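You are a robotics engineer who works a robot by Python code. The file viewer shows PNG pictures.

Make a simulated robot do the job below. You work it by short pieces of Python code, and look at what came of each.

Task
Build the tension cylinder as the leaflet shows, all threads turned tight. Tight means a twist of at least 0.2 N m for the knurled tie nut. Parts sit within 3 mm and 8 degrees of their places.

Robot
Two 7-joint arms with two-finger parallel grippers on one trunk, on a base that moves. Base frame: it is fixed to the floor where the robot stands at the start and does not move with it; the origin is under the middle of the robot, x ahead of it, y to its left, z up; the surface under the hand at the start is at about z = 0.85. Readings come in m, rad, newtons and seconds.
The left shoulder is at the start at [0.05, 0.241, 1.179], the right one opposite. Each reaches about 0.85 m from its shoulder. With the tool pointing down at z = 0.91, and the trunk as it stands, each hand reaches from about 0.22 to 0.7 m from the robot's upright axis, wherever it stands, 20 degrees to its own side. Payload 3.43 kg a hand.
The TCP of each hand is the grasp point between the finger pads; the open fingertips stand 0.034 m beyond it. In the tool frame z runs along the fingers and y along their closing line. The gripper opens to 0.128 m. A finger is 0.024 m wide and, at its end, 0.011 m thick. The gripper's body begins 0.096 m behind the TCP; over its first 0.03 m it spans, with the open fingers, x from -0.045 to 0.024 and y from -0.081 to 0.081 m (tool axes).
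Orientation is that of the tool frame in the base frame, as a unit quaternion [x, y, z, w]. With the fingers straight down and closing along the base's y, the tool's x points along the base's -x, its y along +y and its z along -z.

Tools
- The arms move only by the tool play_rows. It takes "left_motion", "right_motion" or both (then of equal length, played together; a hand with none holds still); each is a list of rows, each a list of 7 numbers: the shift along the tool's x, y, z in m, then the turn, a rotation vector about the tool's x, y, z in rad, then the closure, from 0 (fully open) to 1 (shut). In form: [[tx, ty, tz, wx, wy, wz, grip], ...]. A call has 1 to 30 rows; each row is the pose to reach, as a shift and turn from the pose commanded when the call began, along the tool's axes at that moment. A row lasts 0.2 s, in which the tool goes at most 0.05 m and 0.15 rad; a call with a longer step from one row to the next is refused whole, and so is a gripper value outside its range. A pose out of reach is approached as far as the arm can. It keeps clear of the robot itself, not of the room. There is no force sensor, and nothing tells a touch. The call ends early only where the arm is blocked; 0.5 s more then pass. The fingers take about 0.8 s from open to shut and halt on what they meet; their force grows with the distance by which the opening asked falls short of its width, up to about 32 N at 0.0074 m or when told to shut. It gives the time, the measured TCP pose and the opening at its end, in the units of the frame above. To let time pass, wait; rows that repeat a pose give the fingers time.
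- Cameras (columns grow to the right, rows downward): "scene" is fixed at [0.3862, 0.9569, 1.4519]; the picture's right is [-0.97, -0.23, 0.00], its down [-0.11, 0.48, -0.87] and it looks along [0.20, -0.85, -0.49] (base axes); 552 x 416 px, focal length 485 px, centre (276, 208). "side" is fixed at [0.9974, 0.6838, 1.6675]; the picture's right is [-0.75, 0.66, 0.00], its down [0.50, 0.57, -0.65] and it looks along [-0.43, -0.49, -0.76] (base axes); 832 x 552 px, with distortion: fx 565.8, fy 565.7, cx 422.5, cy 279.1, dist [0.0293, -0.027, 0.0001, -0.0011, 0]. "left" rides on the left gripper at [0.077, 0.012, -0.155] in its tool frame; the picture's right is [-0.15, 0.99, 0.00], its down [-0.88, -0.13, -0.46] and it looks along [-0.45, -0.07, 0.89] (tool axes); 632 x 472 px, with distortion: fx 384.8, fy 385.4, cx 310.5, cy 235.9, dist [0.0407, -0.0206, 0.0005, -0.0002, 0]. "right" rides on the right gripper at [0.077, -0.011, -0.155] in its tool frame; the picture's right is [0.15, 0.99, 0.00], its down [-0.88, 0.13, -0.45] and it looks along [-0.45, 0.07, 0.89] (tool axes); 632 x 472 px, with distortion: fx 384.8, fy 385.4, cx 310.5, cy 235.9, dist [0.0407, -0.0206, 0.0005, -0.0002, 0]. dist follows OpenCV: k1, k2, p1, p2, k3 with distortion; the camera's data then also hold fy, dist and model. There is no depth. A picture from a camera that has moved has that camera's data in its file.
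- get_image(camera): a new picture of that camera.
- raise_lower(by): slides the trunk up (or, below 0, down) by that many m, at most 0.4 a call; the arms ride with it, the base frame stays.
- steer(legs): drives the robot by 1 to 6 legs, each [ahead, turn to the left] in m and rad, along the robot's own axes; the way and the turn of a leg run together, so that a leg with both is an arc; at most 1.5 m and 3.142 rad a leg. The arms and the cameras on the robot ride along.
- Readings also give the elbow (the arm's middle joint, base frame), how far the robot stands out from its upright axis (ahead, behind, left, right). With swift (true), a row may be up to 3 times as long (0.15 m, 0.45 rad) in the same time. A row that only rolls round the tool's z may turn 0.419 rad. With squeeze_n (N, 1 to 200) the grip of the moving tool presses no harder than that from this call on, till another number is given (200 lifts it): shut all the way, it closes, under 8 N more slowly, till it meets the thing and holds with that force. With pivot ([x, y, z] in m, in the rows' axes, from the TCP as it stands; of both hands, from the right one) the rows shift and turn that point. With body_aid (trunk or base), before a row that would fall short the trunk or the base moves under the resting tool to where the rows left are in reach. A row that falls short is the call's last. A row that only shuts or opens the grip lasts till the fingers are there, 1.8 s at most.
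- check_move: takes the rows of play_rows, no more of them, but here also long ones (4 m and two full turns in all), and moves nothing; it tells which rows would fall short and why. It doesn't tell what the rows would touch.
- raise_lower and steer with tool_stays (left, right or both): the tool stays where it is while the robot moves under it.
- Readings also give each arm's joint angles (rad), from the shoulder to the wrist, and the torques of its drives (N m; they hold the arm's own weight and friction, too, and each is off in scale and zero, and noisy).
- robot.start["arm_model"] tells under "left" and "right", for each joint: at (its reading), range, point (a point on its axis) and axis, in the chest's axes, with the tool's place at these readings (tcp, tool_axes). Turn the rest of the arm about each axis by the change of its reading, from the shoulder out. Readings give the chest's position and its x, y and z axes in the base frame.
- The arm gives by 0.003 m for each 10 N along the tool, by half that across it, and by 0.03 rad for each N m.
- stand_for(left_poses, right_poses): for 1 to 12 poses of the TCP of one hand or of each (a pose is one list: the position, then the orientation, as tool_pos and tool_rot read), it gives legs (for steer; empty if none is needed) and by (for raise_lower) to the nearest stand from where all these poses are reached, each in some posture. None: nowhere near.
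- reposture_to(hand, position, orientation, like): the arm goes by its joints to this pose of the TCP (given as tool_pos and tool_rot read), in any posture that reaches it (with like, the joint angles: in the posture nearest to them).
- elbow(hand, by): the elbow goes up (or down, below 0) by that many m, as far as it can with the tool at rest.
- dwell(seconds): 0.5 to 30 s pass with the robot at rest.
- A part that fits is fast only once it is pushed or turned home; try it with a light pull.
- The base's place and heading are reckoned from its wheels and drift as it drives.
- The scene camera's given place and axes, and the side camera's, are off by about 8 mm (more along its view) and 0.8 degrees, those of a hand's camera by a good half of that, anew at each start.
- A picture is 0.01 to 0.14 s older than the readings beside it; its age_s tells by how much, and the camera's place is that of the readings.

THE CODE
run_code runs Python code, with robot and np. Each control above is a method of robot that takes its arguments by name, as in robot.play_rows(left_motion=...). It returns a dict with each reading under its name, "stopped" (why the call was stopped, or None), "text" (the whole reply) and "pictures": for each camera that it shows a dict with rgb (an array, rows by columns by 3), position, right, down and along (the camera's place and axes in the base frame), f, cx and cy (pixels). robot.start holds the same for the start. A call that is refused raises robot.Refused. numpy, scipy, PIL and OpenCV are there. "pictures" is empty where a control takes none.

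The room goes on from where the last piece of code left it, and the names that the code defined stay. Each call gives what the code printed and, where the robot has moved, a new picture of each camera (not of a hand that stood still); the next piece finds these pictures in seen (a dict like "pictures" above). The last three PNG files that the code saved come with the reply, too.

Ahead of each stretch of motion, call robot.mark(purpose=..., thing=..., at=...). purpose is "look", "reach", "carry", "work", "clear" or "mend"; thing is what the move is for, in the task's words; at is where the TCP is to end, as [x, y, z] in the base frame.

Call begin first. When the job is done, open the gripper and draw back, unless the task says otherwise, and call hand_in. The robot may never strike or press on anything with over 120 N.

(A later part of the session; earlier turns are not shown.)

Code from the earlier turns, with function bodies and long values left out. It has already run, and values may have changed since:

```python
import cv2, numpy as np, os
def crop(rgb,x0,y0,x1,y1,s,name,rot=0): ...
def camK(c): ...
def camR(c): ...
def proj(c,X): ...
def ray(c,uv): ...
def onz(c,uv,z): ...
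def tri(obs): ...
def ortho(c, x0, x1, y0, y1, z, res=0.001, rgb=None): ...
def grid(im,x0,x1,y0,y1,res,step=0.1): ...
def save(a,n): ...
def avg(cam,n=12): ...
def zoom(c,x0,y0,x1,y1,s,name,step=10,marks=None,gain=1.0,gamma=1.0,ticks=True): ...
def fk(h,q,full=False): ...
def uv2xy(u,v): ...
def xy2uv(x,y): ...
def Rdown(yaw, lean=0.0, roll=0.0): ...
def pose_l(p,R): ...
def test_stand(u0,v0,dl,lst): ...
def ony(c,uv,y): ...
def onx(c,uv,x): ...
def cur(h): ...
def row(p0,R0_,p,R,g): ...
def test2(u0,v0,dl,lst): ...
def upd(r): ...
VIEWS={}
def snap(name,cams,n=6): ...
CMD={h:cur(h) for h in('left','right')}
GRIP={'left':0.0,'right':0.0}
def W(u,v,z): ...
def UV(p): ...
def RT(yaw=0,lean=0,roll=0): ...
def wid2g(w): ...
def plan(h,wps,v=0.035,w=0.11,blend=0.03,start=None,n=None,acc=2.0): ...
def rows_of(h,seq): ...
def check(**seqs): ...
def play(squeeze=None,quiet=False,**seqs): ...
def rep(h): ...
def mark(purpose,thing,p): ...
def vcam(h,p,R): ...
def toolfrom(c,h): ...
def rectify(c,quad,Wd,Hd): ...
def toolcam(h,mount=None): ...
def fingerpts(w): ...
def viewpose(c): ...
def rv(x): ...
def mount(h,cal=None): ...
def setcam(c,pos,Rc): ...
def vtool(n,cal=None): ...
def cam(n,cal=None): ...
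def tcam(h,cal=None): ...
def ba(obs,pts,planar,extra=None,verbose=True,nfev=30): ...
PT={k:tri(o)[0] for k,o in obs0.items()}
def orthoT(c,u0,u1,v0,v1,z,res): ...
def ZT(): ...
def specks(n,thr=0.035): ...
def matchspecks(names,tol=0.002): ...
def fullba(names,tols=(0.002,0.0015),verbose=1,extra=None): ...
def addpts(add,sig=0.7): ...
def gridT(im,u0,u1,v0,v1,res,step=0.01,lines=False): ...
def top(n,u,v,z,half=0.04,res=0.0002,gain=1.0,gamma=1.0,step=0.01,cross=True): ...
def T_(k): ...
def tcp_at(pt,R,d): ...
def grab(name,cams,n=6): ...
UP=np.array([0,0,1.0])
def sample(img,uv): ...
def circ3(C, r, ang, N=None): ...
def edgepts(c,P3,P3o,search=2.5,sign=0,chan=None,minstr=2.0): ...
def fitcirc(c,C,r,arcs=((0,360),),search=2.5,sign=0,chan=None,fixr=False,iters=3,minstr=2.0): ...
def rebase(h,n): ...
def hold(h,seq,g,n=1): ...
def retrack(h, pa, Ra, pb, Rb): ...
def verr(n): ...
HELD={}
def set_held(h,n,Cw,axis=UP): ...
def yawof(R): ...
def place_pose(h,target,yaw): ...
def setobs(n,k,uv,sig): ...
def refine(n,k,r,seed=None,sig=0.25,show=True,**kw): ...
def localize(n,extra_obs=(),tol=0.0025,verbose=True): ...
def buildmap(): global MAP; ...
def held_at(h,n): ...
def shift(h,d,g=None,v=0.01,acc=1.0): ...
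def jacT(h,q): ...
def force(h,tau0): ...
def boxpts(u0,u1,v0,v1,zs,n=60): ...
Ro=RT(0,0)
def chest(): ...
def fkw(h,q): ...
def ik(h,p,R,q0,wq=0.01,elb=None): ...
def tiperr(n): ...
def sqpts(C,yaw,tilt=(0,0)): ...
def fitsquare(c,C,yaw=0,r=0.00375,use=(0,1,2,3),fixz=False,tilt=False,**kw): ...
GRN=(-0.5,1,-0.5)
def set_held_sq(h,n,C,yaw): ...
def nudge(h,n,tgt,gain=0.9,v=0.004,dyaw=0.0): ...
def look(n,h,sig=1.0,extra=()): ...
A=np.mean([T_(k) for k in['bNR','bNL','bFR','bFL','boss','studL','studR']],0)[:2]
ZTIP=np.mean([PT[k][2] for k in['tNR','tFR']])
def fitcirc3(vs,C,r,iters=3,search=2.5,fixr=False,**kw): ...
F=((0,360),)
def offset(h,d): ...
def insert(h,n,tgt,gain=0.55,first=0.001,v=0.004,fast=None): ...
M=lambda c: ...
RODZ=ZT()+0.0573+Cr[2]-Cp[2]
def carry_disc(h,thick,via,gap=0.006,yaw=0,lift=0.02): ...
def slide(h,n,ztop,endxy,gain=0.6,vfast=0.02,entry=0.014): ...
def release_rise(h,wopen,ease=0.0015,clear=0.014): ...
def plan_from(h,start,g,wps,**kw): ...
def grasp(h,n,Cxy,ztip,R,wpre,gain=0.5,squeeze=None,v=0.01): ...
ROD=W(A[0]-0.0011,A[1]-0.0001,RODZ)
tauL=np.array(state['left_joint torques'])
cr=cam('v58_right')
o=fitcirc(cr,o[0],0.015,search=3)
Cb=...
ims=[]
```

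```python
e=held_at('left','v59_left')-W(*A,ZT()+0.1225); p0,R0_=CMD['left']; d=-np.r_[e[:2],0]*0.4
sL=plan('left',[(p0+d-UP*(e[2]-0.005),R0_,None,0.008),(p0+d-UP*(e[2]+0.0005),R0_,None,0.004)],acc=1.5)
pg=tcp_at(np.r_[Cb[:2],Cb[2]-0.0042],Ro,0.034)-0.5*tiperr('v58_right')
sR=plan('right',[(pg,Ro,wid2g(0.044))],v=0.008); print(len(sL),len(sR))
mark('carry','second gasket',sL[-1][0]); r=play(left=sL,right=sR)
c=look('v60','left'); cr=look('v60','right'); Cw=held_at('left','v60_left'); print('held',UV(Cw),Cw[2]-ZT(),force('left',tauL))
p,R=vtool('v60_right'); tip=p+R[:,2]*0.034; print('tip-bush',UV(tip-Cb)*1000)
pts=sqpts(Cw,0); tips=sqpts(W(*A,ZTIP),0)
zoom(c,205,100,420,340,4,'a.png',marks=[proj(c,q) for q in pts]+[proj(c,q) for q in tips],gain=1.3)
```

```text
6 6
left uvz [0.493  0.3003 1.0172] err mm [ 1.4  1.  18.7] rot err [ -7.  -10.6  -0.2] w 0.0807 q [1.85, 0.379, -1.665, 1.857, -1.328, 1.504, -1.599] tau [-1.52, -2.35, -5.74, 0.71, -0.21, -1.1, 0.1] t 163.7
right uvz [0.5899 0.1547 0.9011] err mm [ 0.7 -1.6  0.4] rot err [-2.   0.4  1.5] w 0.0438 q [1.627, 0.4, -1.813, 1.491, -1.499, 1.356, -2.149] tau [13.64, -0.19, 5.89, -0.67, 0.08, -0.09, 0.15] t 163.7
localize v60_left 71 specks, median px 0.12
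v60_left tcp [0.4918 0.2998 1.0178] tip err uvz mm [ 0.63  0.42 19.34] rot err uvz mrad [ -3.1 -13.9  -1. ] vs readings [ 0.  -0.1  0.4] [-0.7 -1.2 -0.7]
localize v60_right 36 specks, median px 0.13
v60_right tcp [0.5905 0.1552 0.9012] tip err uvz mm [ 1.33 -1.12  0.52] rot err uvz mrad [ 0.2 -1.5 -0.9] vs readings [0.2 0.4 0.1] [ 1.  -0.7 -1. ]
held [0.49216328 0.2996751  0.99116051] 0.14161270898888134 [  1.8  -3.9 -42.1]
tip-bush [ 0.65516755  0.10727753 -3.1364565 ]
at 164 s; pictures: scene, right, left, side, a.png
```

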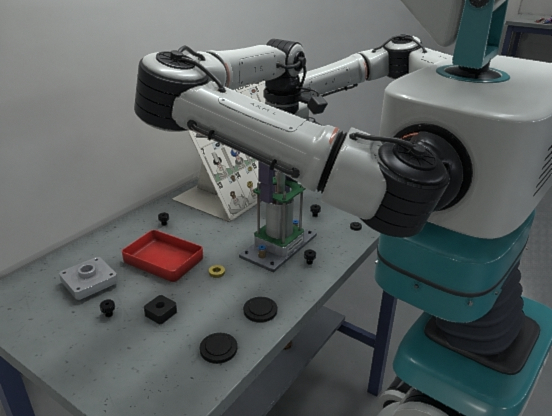

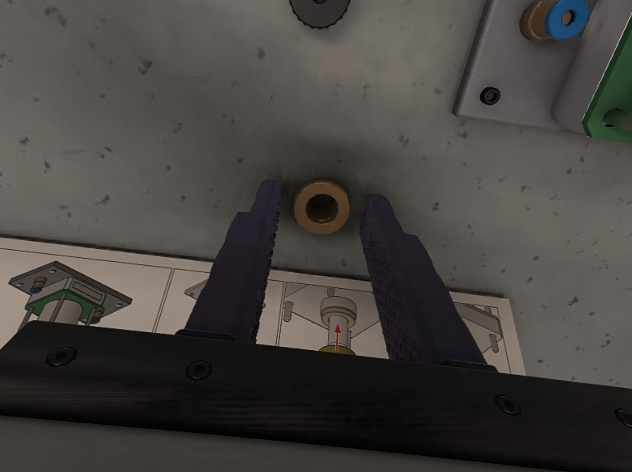

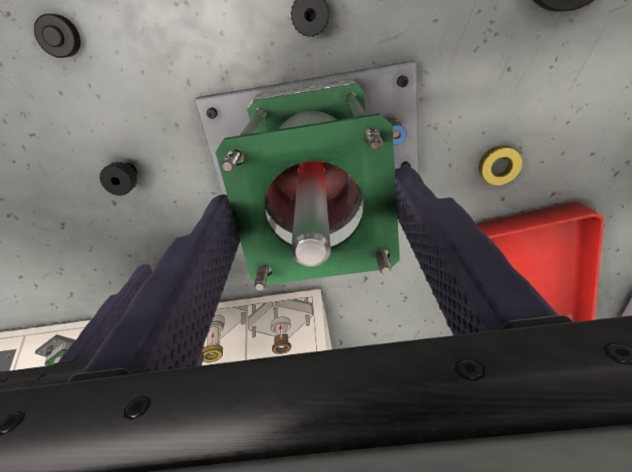

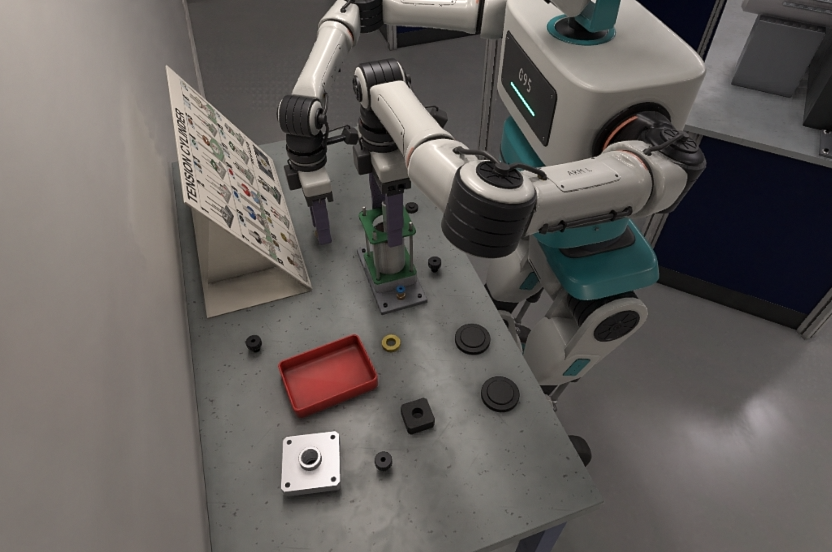

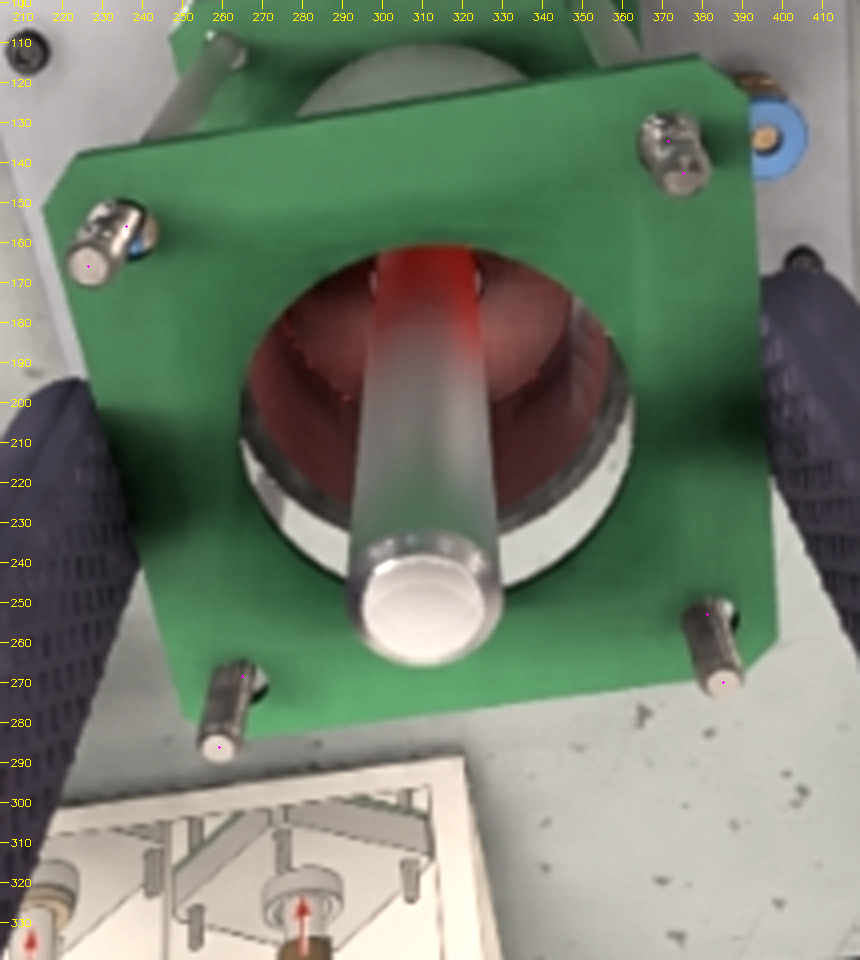

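```python
p0,R0_=CMD['left']; pc,_=vtool('v60_left')
pn=np.r_[(p0+W(-0.0002,-0.0006,0))[:2],pc[2]+0.003]
sL=plan('left',[(pn,R0_,None)],v=0.01,acc=1.0)
pr=CMD['right'][0]-UP*0.0008
sR=[(pr,Ro,GRIP['right'])]+[(pr,Ro,1.0)]*max(len(sL)-1,4)
mark('mend','second gasket',pn); r=play(left=sL,right=sR)
c=look('v61','left'); cr=look('v61','right'); Cw=held_at('left','v61_left'); print('held',UV(Cw),Cw[2]-ZT(),force('left',tauL))
pts=sqpts(Cw,0); tips=sqpts(W(*A,ZTIP),0)
zoom(c,205,100,420,300,4,'a.png',marks=[proj(c,q) for q in pts]+[proj(c,q) for q in tips],gain=1.3)
```

```text
left uvz [0.4906 0.2974 1.0199] err mm [-0.8 -1.3 -0.9] rot err [-0.9  0.4 -0.2] w 0.0807 q [1.854, 0.372, -1.658, 1.85, -1.312, 1.515, -1.599] tau [12.39, 0.56, 7.12, -2.33, 0.05, -0.02, 0.0] t 165.8
right uvz [0.59   0.1548 0.8989] err mm [ 0.8 -1.5 -1. ] rot err [-2.3 -1.6  1.5] w 0.0287 q [1.628, 0.405, -1.813, 1.506, -1.506, 1.353, -2.136] tau [14.23, 0.22, 5.67, -0.68, 0.02, -0.11, 0.13] t 165.8
localize v61_left 75 specks, median px 0.13
v61_left tcp [0.4911 0.2979 1.0203] tip err uvz mm [-0.28 -0.81 -0.53] rot err uvz mrad [ 0.2 -0.4 -1.2] vs readings [ 0.8 -0.  -0.2] [ 0.9 -0.2 -1. ]
localize v61_right 35 specks, median px 0.13
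v61_right tcp [0.5903 0.1553 0.8997] tip err uvz mm [ 1.18 -1.   -0.14] rot err uvz mrad [-0.4 -3.3 -0.5] vs readings [ 0.5  1.4 -0. ] [ 1.  -0.4 -1.5]
held [0.49110115 0.29783133 0.99363078] 0.1440829728077897 [ 0.3 -0.9  1. ]
at 166 s; pictures: scene, right, side, a.png
```

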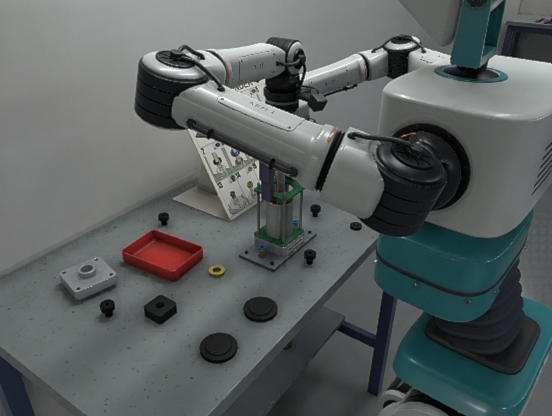

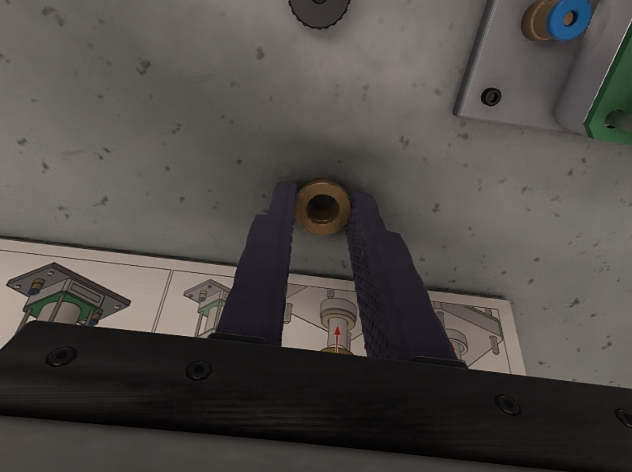

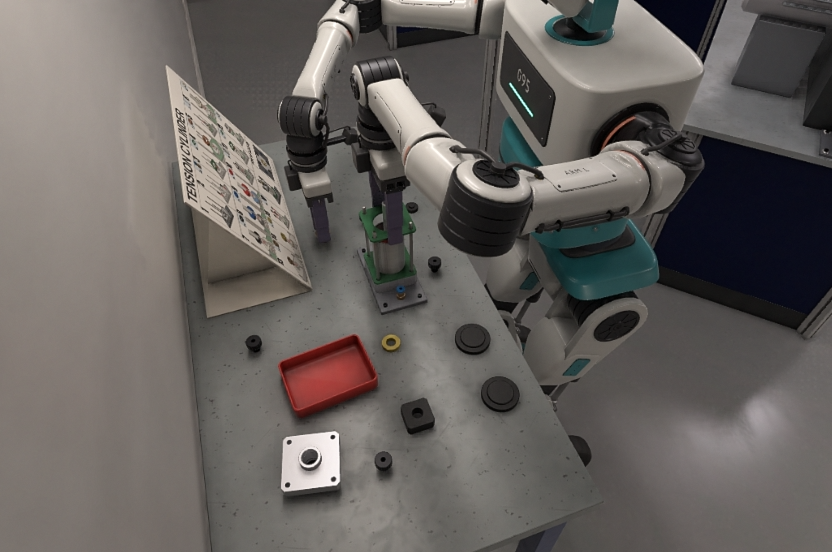

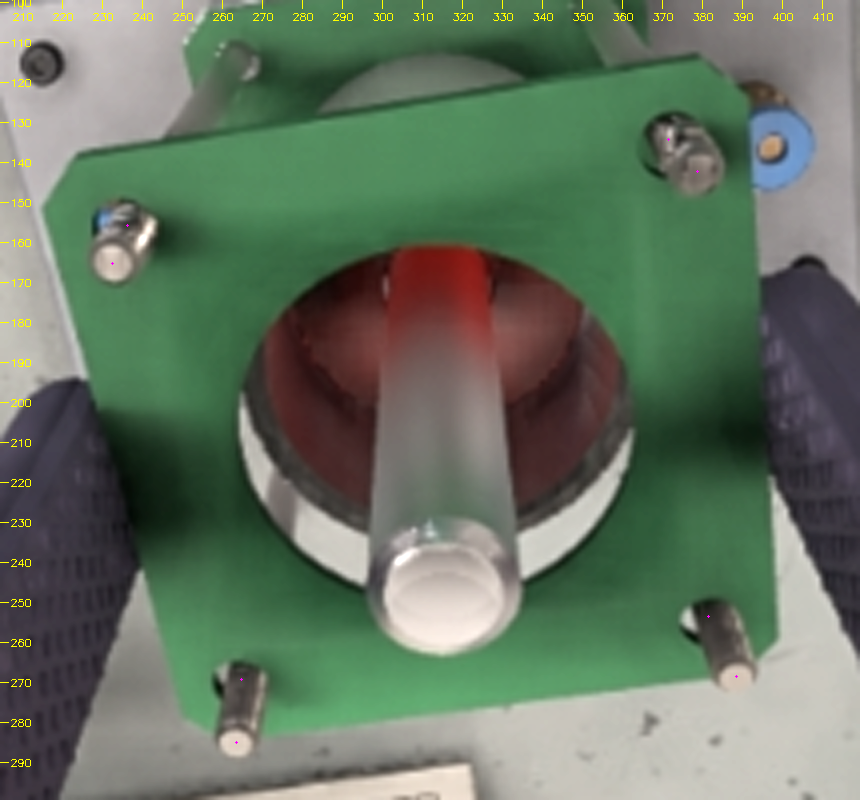

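```python
c=cam('v61_left')
# corner features of the gasket: compare to v58 by edges of outline and bore
for k in ['v58_left','v61_left']:
    cc=cam(k); Cw=held_at('left',k)
    for dz in [0,0.001,0.002,0.003]:
        o=fitcirc(cc,Cw+UP*dz,0.0255,arcs=((-60,60),(200,250),(110,160)),chan=GRN,search=3); print(k,dz,UV(o[0]).round(4),round(o[1]*1000,2),round(o[2],2))
m=np.vstack([o[3]])
zoom(c,205,100,420,300,4,'a.png',marks=m,gain=1.3)
ims=[]
for k in ['v58_left','v61_left']:
    ims.append(zoom(cam(k),205,100,420,300,2,None,gain=1.3))
save(np.hstack(ims),'b.png')
```

```text
v58_left 0 [0.4898 0.2979 1.0172] 24.6 0.16
v58_left 0.001 [0.4894 0.298  1.0182] 24.46 0.16
v58_left 0.002 [0.489  0.298  1.0192] 24.32 0.16
v58_left 0.003 [0.4885 0.2981 1.0202] 24.19 0.16
v61_left 0 [0.4915 0.2978 0.9936] 24.79 0.23
v61_left 0.001 [0.491  0.2979 0.9946] 24.66 0.23
v61_left 0.002 [0.4906 0.2979 0.9956] 24.52 0.23
v61_left 0.003 [0.4902 0.298  0.9966] 24.38 0.21
at 166 s; pictures: a.png, b.png
```

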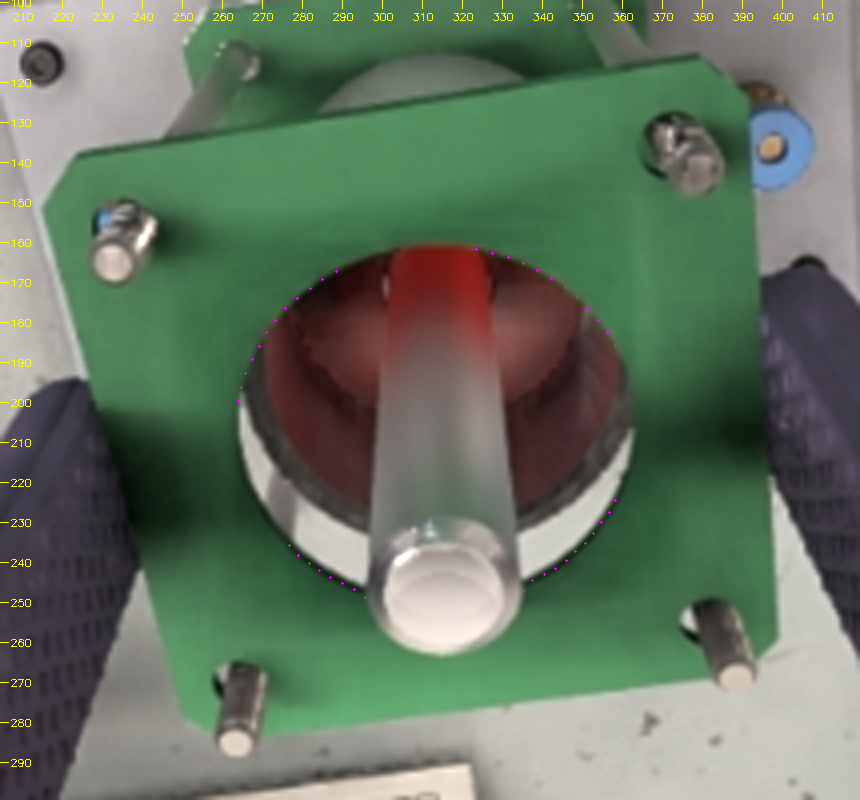

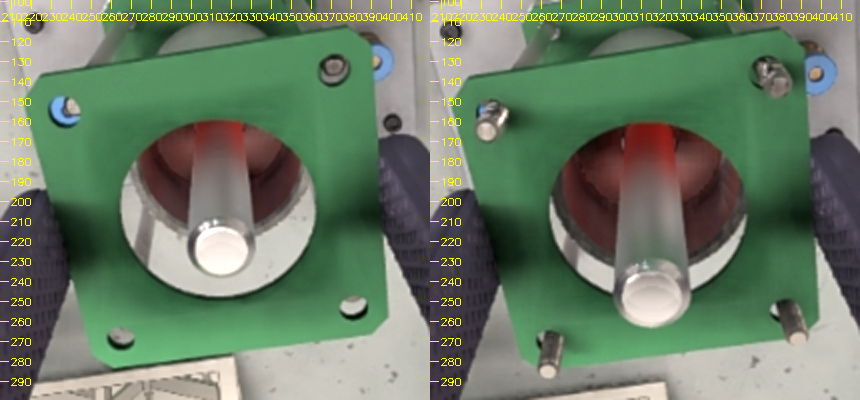

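```python
HELD['left']['pt']=HELD['left']['pt']+np.array([0,0,-0.0018])
p0,R0_=CMD['left']; pn=p0+W(0,0.0002,-0.008)
sL=plan('left',[(pn,R0_,None)],v=0.002,acc=1.0)
mark('carry','second gasket',pn); r=play(left=sL)
c=look('v62','left'); Cw=held_at('left','v62_left'); print('held',UV(Cw),Cw[2]-ZT(),force('left',tauL))
pts=sqpts(Cw,0); tips=sqpts(W(*A,ZTIP),0)
zoom(c,205,100,420,300,4,'a.png',marks=[proj(c,q) for q in pts]+[proj(c,q) for q in tips],gain=1.3)
```

```text
left uvz [0.4902 0.2999 1.0122] err mm [-1.2  1.  -0.6] rot err [-0.9  0.4  1.7] w 0.0807 q [1.841, 0.377, -1.667, 1.861, -1.326, 1.503, -1.593] tau [12.2, -0.05, 6.57, -2.26, -0.08, 0.02, -0.02] t 167.2
localize v62_left 72 specks, median px 0.13
v62_left tcp [0.4905 0.2993 1.0129] tip err uvz mm [-0.86  0.43  0.07] rot err uvz mrad [ 0.  -0.3 -0.3] vs readings [ 1.1 -0.3  0.3] [-0.2 -0.6 -1.3]
held [0.49052117 0.29927712 0.98802394] 0.13847614061153835 [ 0.3 -1.4 -0.5]
at 167 s; pictures: scene, left, side, a.png
```

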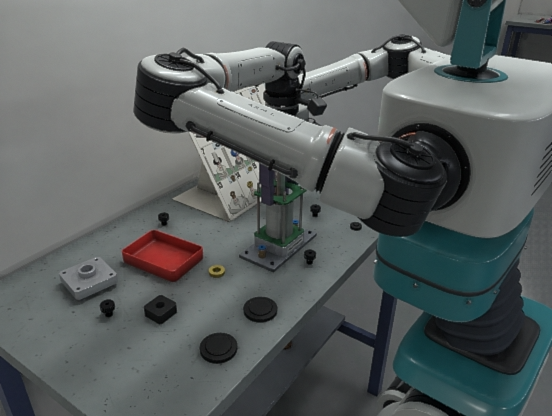

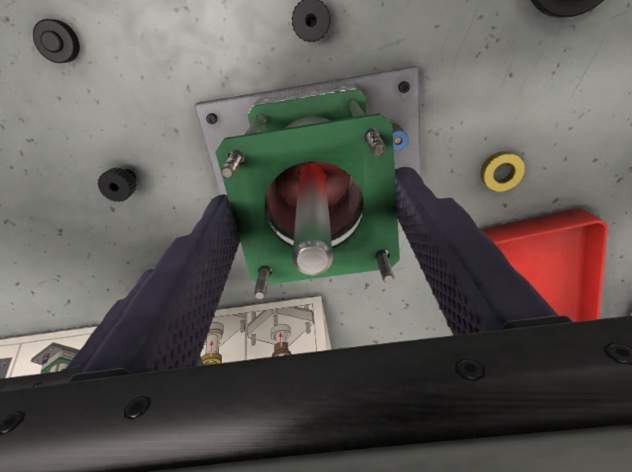

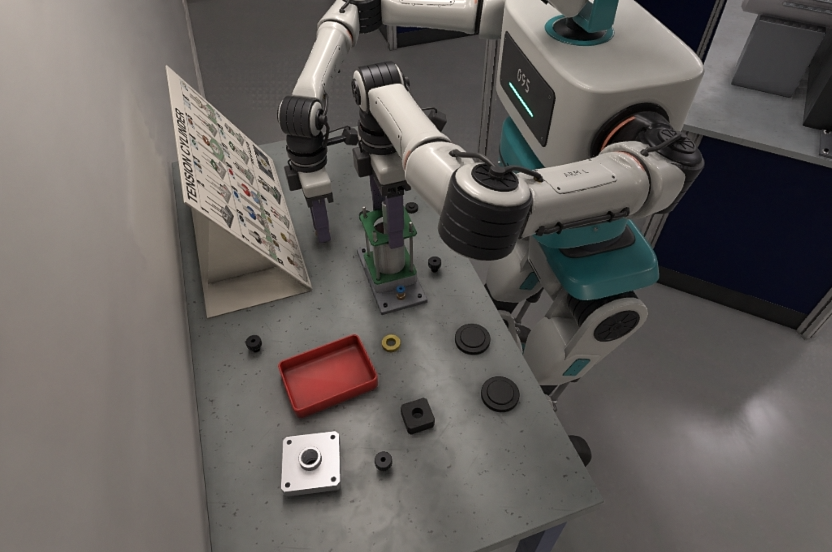

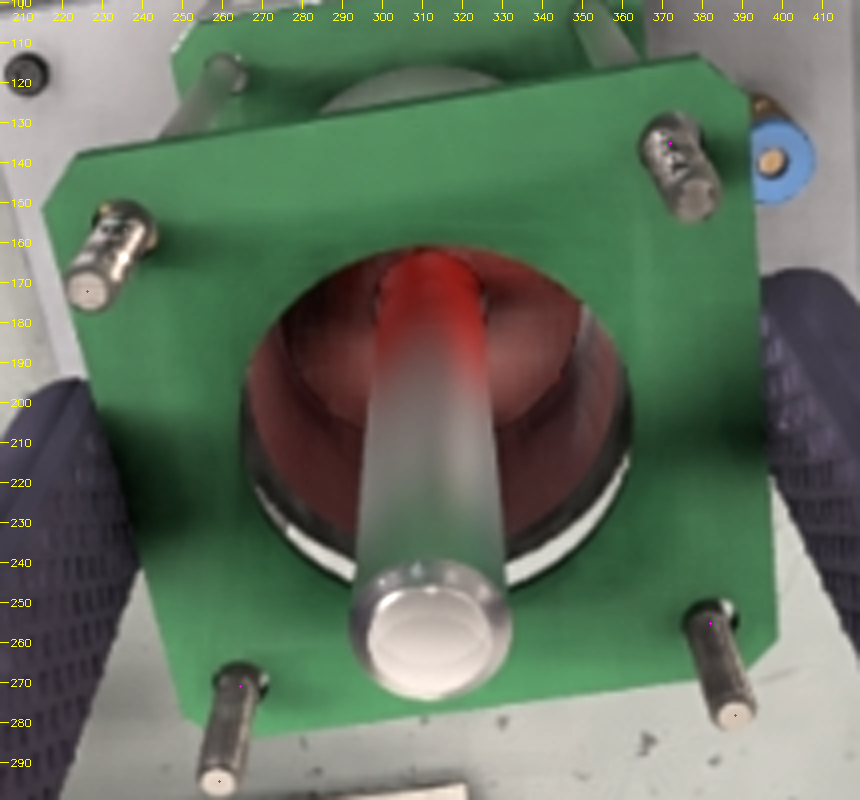

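```python
p0,R0_=CMD['left']; H=Cw[2]-ZT()-0.1215
sL=plan('left',[(p0+W(0.0002,-0.0002,0)-UP*(H-0.004),R0_,None,0.006),(p0+W(0.0002,-0.0002,0)-UP*H,R0_,None,0.003)],acc=1.0)
mark('carry','second gasket',sL[-1][0]); r=play(left=sL)
c=look('v63','left'); Cw=held_at('left','v63_left'); print('held',UV(Cw),Cw[2]-ZT(),force('left',tauL))
pts=sqpts(Cw,0); tips=sqpts(W(*A,ZTIP),0)
zoom(c,205,100,420,330,4,'a.png',marks=[proj(c,q) for q in pts]+[proj(c,q) for q in tips],gain=1.3)
# cap in older views
Cc=W(0.712,0.622,ZT()+0.028)
for k in VIEWS:
    if k.endswith('left') or k.endswith('right'):
        cc=cam(k); u=proj(cc,Cc)
        if 20<u[0]<610 and 20<u[1]<400: print(k,u.round(),round(np.linalg.norm(cc['position']-Cc),3),UV(cc['position']).round(2))
```

```text
left uvz [0.4921 0.2975 0.9977] err mm [ 0.5 -1.2  1.8] rot err [-1.3 -1.5 -0.2] w 0.0807 q [1.815, 0.375, -1.686, 1.869, -1.361, 1.48, -1.583] tau [11.66, -0.76, 6.11, -0.95, 0.3, -0.25, 0.02] t 168.5
localize v63_left 59 specks, median px 0.17
v63_left tcp [0.491  0.299  0.9977] tip err uvz mm [-0.54  0.34  1.86] rot err uvz mrad [-0.2 -3.1  0.4] vs readings [ 0.7  0.9 -0.1] [-0.1 -0.8  0. ]
held [0.4910245  0.29898838 0.97283894] 0.12329113162625249 [-2.5 -1.6 -1.3]
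v1_left [448. 320.] 0.571 [0.33 0.52 1.29]
v11_left [447.  51.] 0.435 [0.55 0.52 1.27]
v24_left [132. 191.] 0.393 [0.53 0.52 1.21]
v29_left [ 97. 224.] 0.338 [0.53 0.52 1.14]
v37_left [434. 243.] 0.438 [0.49 0.52 1.24]
v37_right [551. 356.] 0.579 [0.41 0.28 1.24]
v38_left [434. 243.] 0.438 [0.49 0.52 1.24]
v40_left [434. 243.] 0.438 [0.49 0.52 1.24]
v42_right [554. 355.] 0.578 [0.41 0.28 1.23]
v44_left [434. 243.] 0.438 [0.49 0.52 1.24]
v46_right [552. 357.] 0.578 [0.41 0.28 1.24]
v50_left [434. 243.] 0.438 [0.49 0.52 1.24]
v55_right [583. 394.] 0.545 [0.41 0.28 1.18]
at 169 s; pictures: scene, left, side, a.png
```

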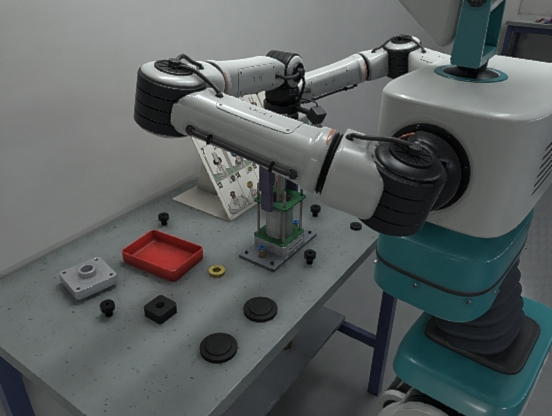

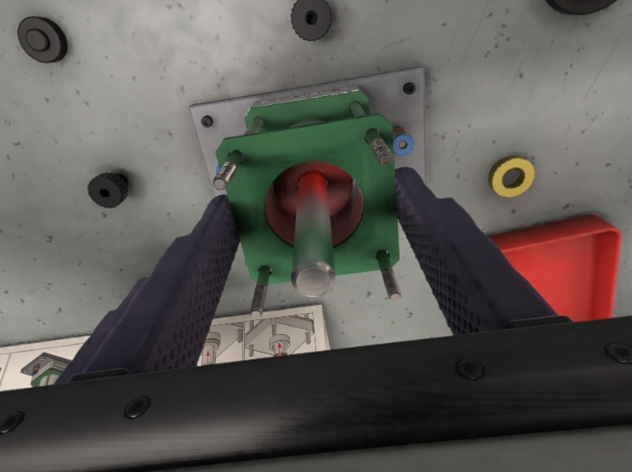

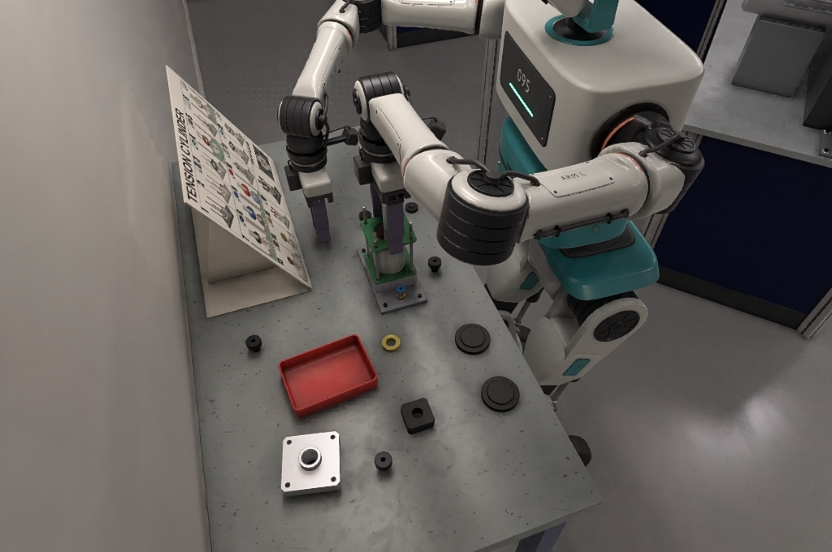

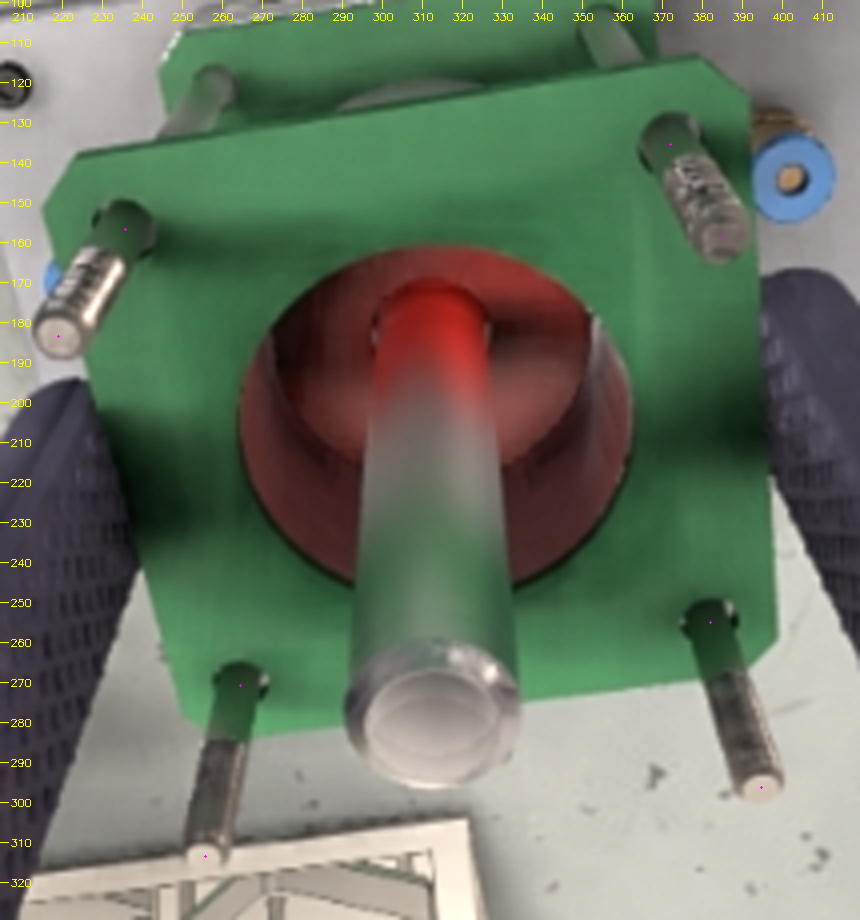

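```python
ims=[]
yc=-12
for k in ['v24_left','v29_left','v37_left','v11_left']:
    cc=cam(k); u=proj(cc,Cc).astype(int)
    m=proj(cc,sqpts(Cc,yc))
    y0=max(u[1]-70,0)
    ims.append(zoom(cc,u[0]-70,y0,u[0]+70,y0+140,4,None,marks=m,gain=1.1,step=20))
save(np.vstack([np.hstack(ims[:2]),np.hstack(ims[2:])]),'a.png')
```

```text
at 169 s; pictures: a.png
```

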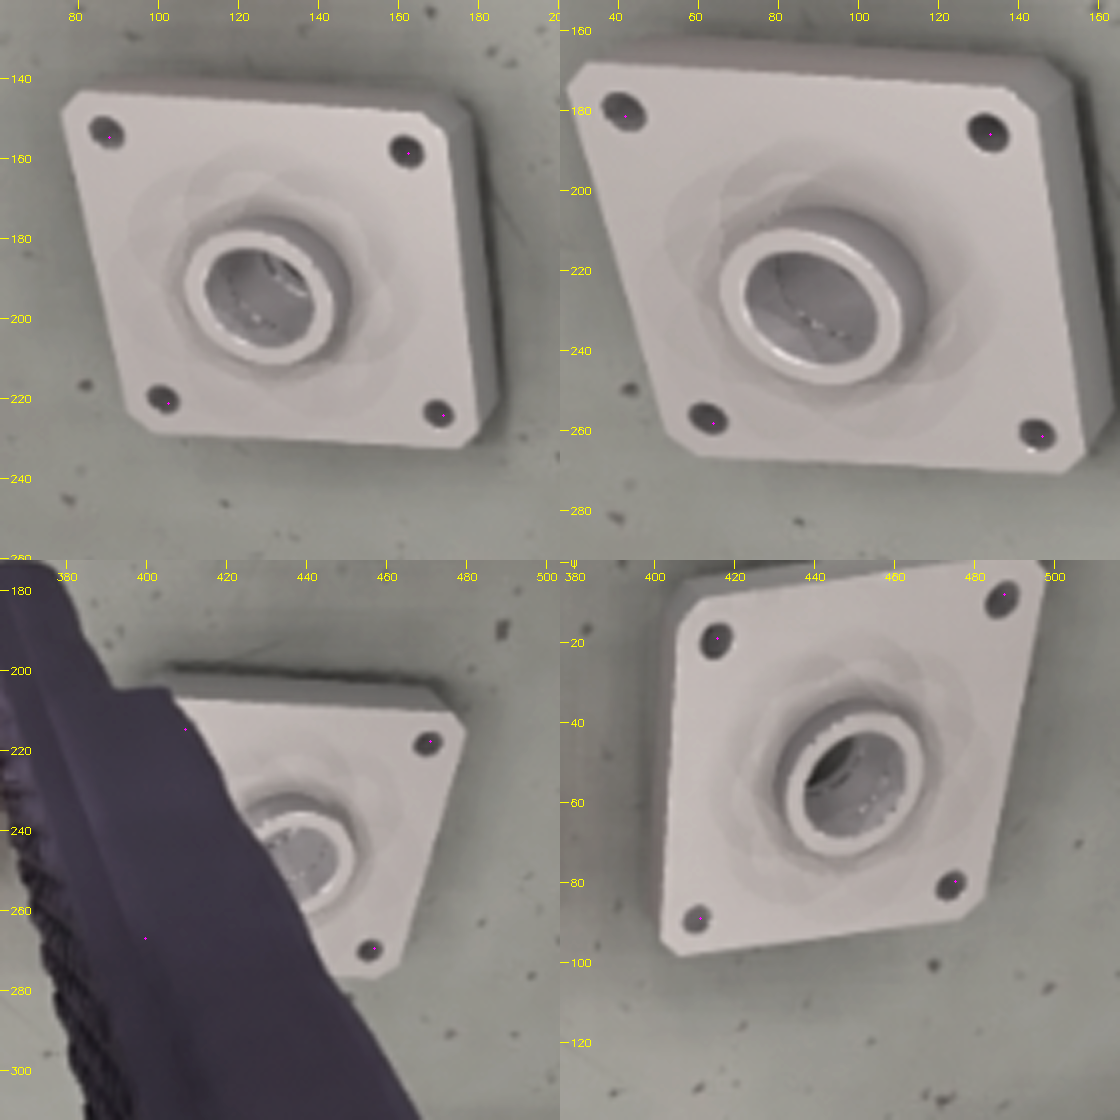

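```python
res=[fitsquare(cam(k),Cc,-12,search=3) for k in ['v24_left','v29_left','v11_left']]
Cc=np.mean([r_[0] for r_ in res],0); yc=np.mean([r_[1] for r_ in res]); print(UV(Cc),yc)
rows,pn,pu,g=release_rise('left',0.104,ease=0.0012)
Rc=RT(yc,0); ph=tcp_at(np.r_[Cc[:2],Cc[2]+0.020],Rc,0.034)
mid=W(0.60,0.47,1.075)
s=rows+plan_from('left',(pn,Ro),g,[(pu,Ro,g,0.03),(mid,RT(yc/2),g,0.04),(ph+UP*0.06,Rc,g,0.04),(ph,Rc,g,0.025)])
print(len(s),[UV(x[0]).round(3).tolist() for x in s]); print(check(left=s))
```

```text
square [0.7127 0.6214 0.8771] h 0.0275 yaw -12.59 tilt deg [0. 0.] r [np.float64(3.6), np.float64(3.48), np.float64(3.49), np.float64(3.51)] res [ 0.05 -0.06 -0.03  0.    0.    0.08 -0.03 -0.02]
square [0.7129 0.6216 0.8766] h 0.027 yaw -12.53 tilt deg [0. 0.] r [np.float64(3.58), np.float64(3.49), np.float64(3.63), np.float64(3.55)] res [ 0.02  0.   -0.03  0.01 -0.03  0.    0.04 -0.01]
square [0.7129 0.6215 0.8768] h 0.0272 yaw -12.55 tilt deg [0. 0.] r [np.float64(3.62), np.float64(3.61), np.float64(3.46), np.float64(3.56)] res [ 0.01 -0.04 -0.03 -0.01  0.04  0.03 -0.02  0.02]
[0.71285057 0.62151646 0.87679791] -12.55620230863346
20 [[0.492, 0.299, 0.997], [0.492, 0.299, 0.997], [0.492, 0.299, 1.005], [0.492, 0.299, 1.026], [0.492, 0.299, 1.055], [0.496, 0.306, 1.077], [0.511, 0.329, 1.085], [0.532, 0.362, 1.082], [0.553, 0.395, 1.08], [0.574, 0.428, 1.078], [0.595, 0.461, 1.073], [0.616, 0.491, 1.063], [0.637, 0.52, 1.047], [0.659, 0.549, 1.031], [0.68, 0.578, 1.015], [0.7, 0.604, 0.999], [0.711, 0.619, 0.979], [0.713, 0.622, 0.955], [0.713, 0.622, 0.937], [0.713, 0.622, 0.931]]
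every row is in reach
at 169 s; pictures: scene, side
```

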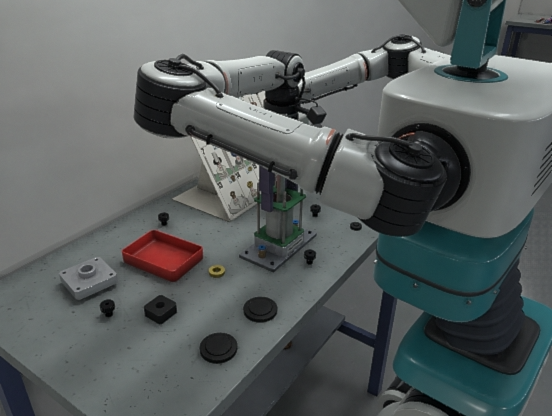

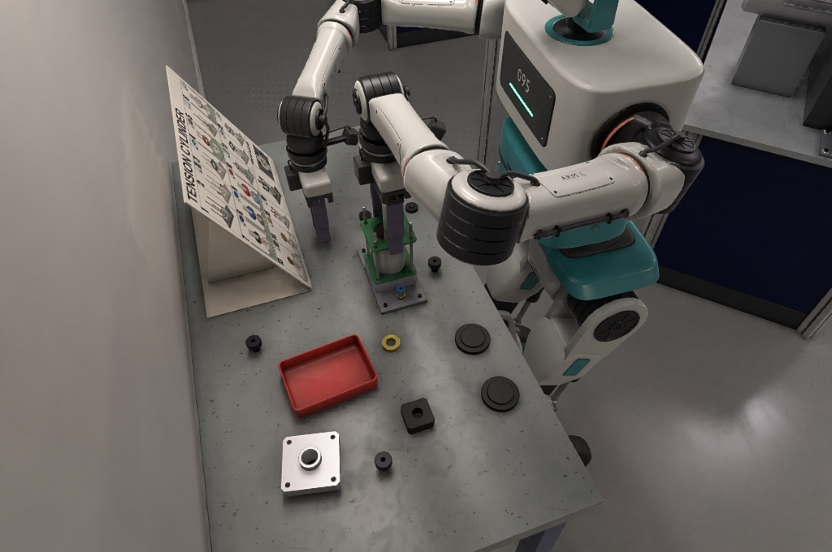

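```python
pg=tcp_at(np.r_[Cc[:2],ZT()+0.011],Rc,0.034)
s2=plan_from('left',(pn,Ro),g,[(pu,Ro,g,0.03),(mid,RT(yc/2),g,0.04),(pg+UP*0.085,Rc,g,0.04),(pg+UP*0.02,Rc,g,0.025),(pg,Rc,g,0.012)])
mark('clear','second gasket',pn); play(left=rows,quiet=True)
mark('reach','top cap',pg); r=play(left=s2)
c=look('v64','left')
Cc2,yc2,U=fitsquare(c,Cc,yc,search=3)
p,R=vtool('v64_left'); print('tip-cap',UV(p+R[:,2]*0.034-Cc2)*1000,yawof(R))
```

```text
left uvz [0.7111 0.6215 0.8944] err mm [-1.8 -0.  -0.1] rot err [ 1.9 -0.6 -2.1] w 0.1039 q [1.548, 0.761, -1.719, 1.042, -1.503, 1.421, -3.002] tau [15.0, 0.46, 5.83, -1.17, -0.04, 0.03, 0.02] t 173.7
localize v64_left 9 specks, median px 0.2
v64_left tcp [0.7104 0.6217 0.8954] tip err uvz mm [-2.44  0.19  0.89] rot err uvz mrad [ 0.5  0.1 -0.2] vs readings [0.5 0.9 0.8] [-0.3  0.4  1. ]
square [0.7127 0.6217 0.8769] h 0.0274 yaw -12.56 tilt deg [0. 0.] r [np.float64(3.69), np.float64(3.74), np.float64(3.67), np.float64(3.67)] res [ 0.04 -0.04 -0.05 -0.04  0.04  0.03 -0.02  0.06]
tip-cap [ -2.27473202  -0.01696043 -15.48388171] -12.569519923921435
at 174 s; pictures: scene, left, side
```

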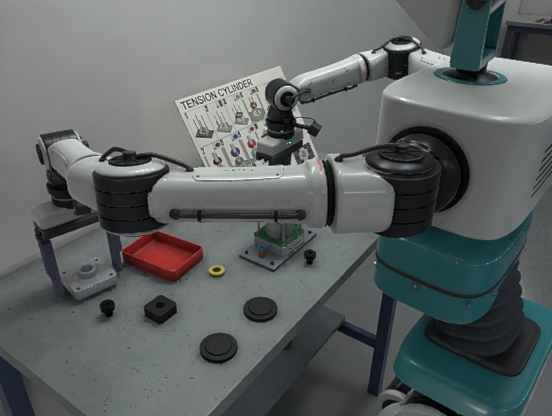

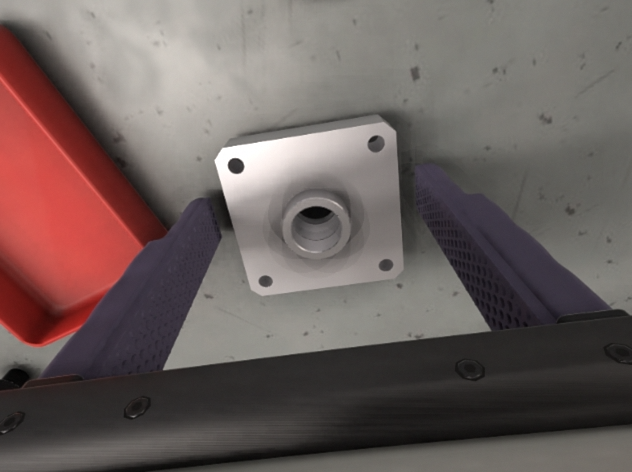

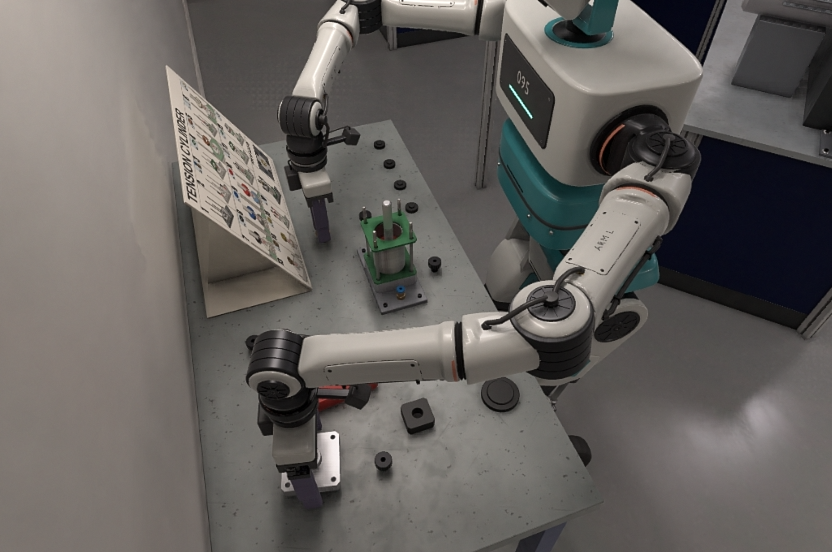

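```python
p0,R0_=CMD['left']; pn=p0+W(0.001,0,0)
mark('reach','top cap',pn); r=play(left=[(pn,R0_,wid2g(0.095)),(pn,R0_,1.0)])
c=look('v65','left')
Cc2,yc2,U=fitsquare(c,Cc,yc,search=3)
_=fitsquare(c,Cc,yc,search=3,tilt=True)
Cc2,yc2,U=fitsquare(c,np.r_[Cc2[:2],ZT()+0.0274],yc,search=3,fixz=True)
p,R=vtool('v65_left'); print('tip-cap',UV(p+R[:,2]*0.034-Cc2)*1000,yawof(R))
set_held_sq('left','v65_left',Cc2,yc2); print(HELD['left'])
Cb_=W(*UV(Cc2)[:2],ZT()+0.037)
m=np.vstack([U,proj(c,circ3(Cb_,0.016,np.arange(0,360,15))),proj(c,circ3(Cb_,0.012,np.arange(0,360,15)))])
zoom(c,205,100,420,300,4,'a.png',marks=m,gain=1.1)
```

```text
left uvz [0.7126 0.6208 0.8962] err mm [-1.2 -0.7  1.7] rot err [ 1.3 -2.5 -2.1] w 0.082 q [1.546, 0.756, -1.717, 1.03, -1.503, 1.421, -3.005] tau [15.17, 0.06, 5.78, -0.7, -0.09, 0.07, 0.03] t 174.9
localize v65_left 11 specks, median px 0.18
v65_left tcp [0.712  0.6215 0.8953] tip err uvz mm [-1.79  0.05  0.77] rot err uvz mrad [ 1.7 -1.3 -0.1] vs readings [ 0.   0.5 -0.3] [-0.2  0.8  1. ]
square [0.7127 0.6214 0.8769] h 0.0273 yaw -12.57 tilt deg [0. 0.] r [np.float64(3.71), np.float64(3.74), np.float64(3.68), np.float64(3.67)] res [-0.02 -0.02  0.01  0.01  0.03  0.02 -0.03 -0.01]
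square [0.7127 0.6214 0.8769] h 0.0273 yaw -12.56 tilt deg [ 0.03 -0.01] r [np.float64(3.71), np.float64(3.74), np.float64(3.68), np.float64(3.67)] res [-0.02 -0.02  0.01  0.01  0.04  0.01 -0.02 -0.  ]
square [0.7127 0.6214 0.8769] h 0.0274 yaw -12.57 tilt deg [0. 0.] r [np.float64(3.7), np.float64(3.74), np.float64(3.67), np.float64(3.67)] res [-0.04 -0.03  0.03 -0.01  0.02  0.05 -0.01  0.01]
tip-cap [ -0.60421142   0.1664663  -15.62659133] -12.561091127798544
{'pt': array([-6.39104834e-04, -2.80205955e-07,  1.83739102e-02]), 'R': array([[-8.29415902e-01,  5.58628700e-01,  1.79906287e-03],
       [ 5.58630963e-01,  8.29415512e-01,  1.16446166e-03],
       [-8.41668944e-04,  1.97083524e-03, -9.99997704e-01]]), 'dyaw': np.float64(-0.008079320792177214)}
at 175 s; pictures: scene, left, side, a.png
```

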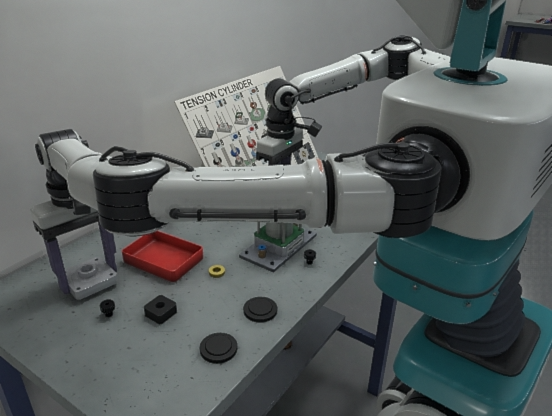

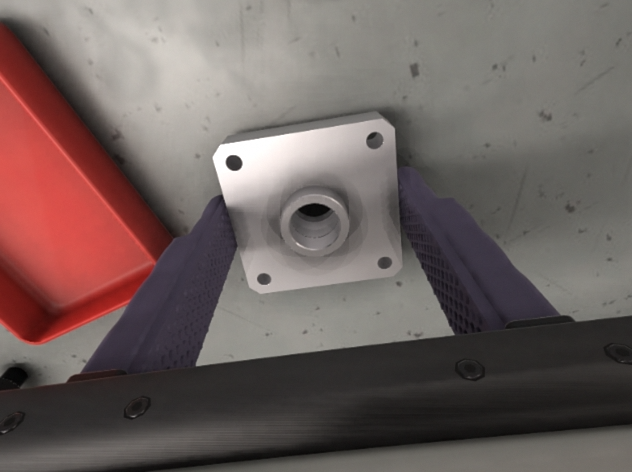

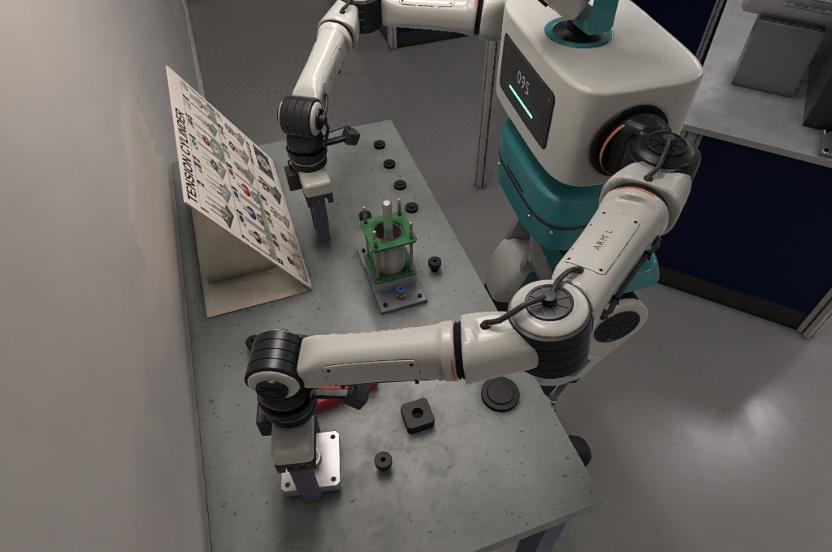

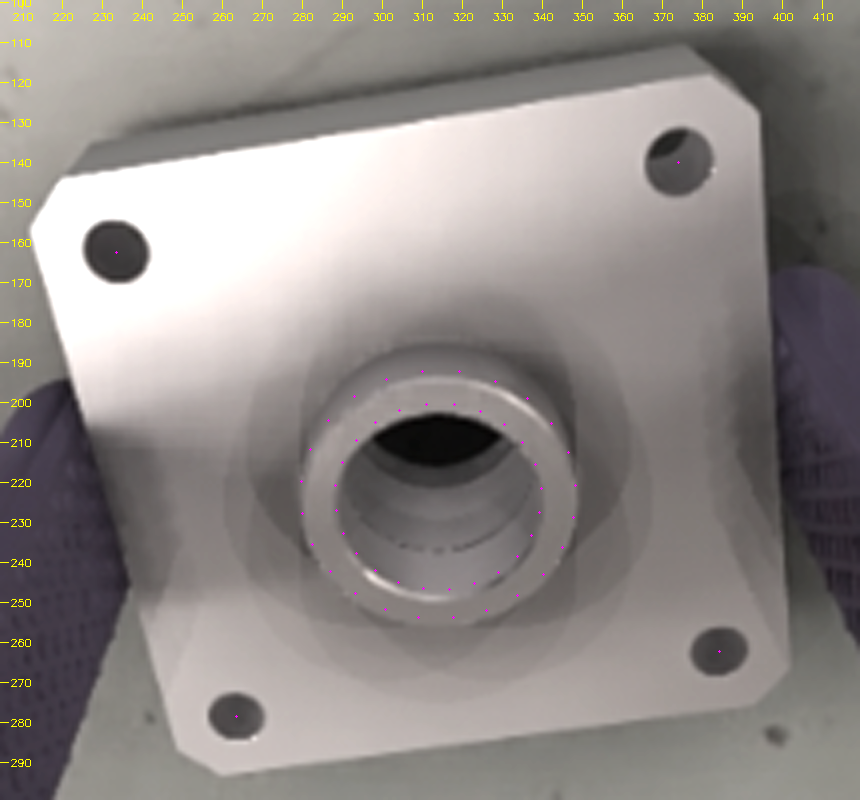

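```python
ROD2,rr=fitcirc3({k:F for k in ['v59_left','v62_left','v61_left']},ROD,0.0054,search=4)
o=fitcirc(cam('v63_left'),ROD2,0.0054); print(UV(o[0]),o[1:3])
tgt=np.r_[((ROD2+W(*A,0))/2)[:2],RODZ+0.0274+0.005]
pp,Rp=place_pose('left',tgt,0.0)
p0,R0_=CMD['left']
s=plan('left',[(p0+UP*0.015,R0_,None,0.008),(p0+UP*0.06+W(-0.01,-0.01,0),R0_,None,0.025),(W(0.60,0.47,pp[2]+0.025),RT(-4),None,0.035),(pp+UP*0.022+W(0.01,0.015,0),Rp,None,0.035),(pp+UP*0.012,Rp,None,0.015),(pp,Rp,None,0.008)],acc=2.0)
print(len(s),[UV(x[0]).round(3).tolist() for x in s]); print(check(left=s))
```

```text
circle [0.4913 0.2979 1.036 ] h 0.1865 r 6.52 e 0.24
[0.49112838 0.29836409 1.03603315] (np.float64(0.0060865662713796365), 0.20710531866932422)
21 [[0.714, 0.622, 0.897], [0.714, 0.621, 0.902], [0.712, 0.62, 0.915], [0.708, 0.616, 0.935], [0.699, 0.605, 0.959], [0.686, 0.587, 0.982], [0.671, 0.567, 1.005], [0.656, 0.546, 1.028], [0.641, 0.526, 1.052], [0.626, 0.505, 1.075], [0.611, 0.484, 1.098], [0.594, 0.46, 1.111], [0.576, 0.432, 1.114], [0.557, 0.403, 1.113], [0.539, 0.374, 1.113], [0.52, 0.345, 1.112], [0.504, 0.32, 1.11], [0.495, 0.304, 1.105], [0.491, 0.299, 1.097], [0.491, 0.298, 1.092], [0.491, 0.298, 1.09]]
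every row is in reach
at 175 s; pictures: scene, side
```

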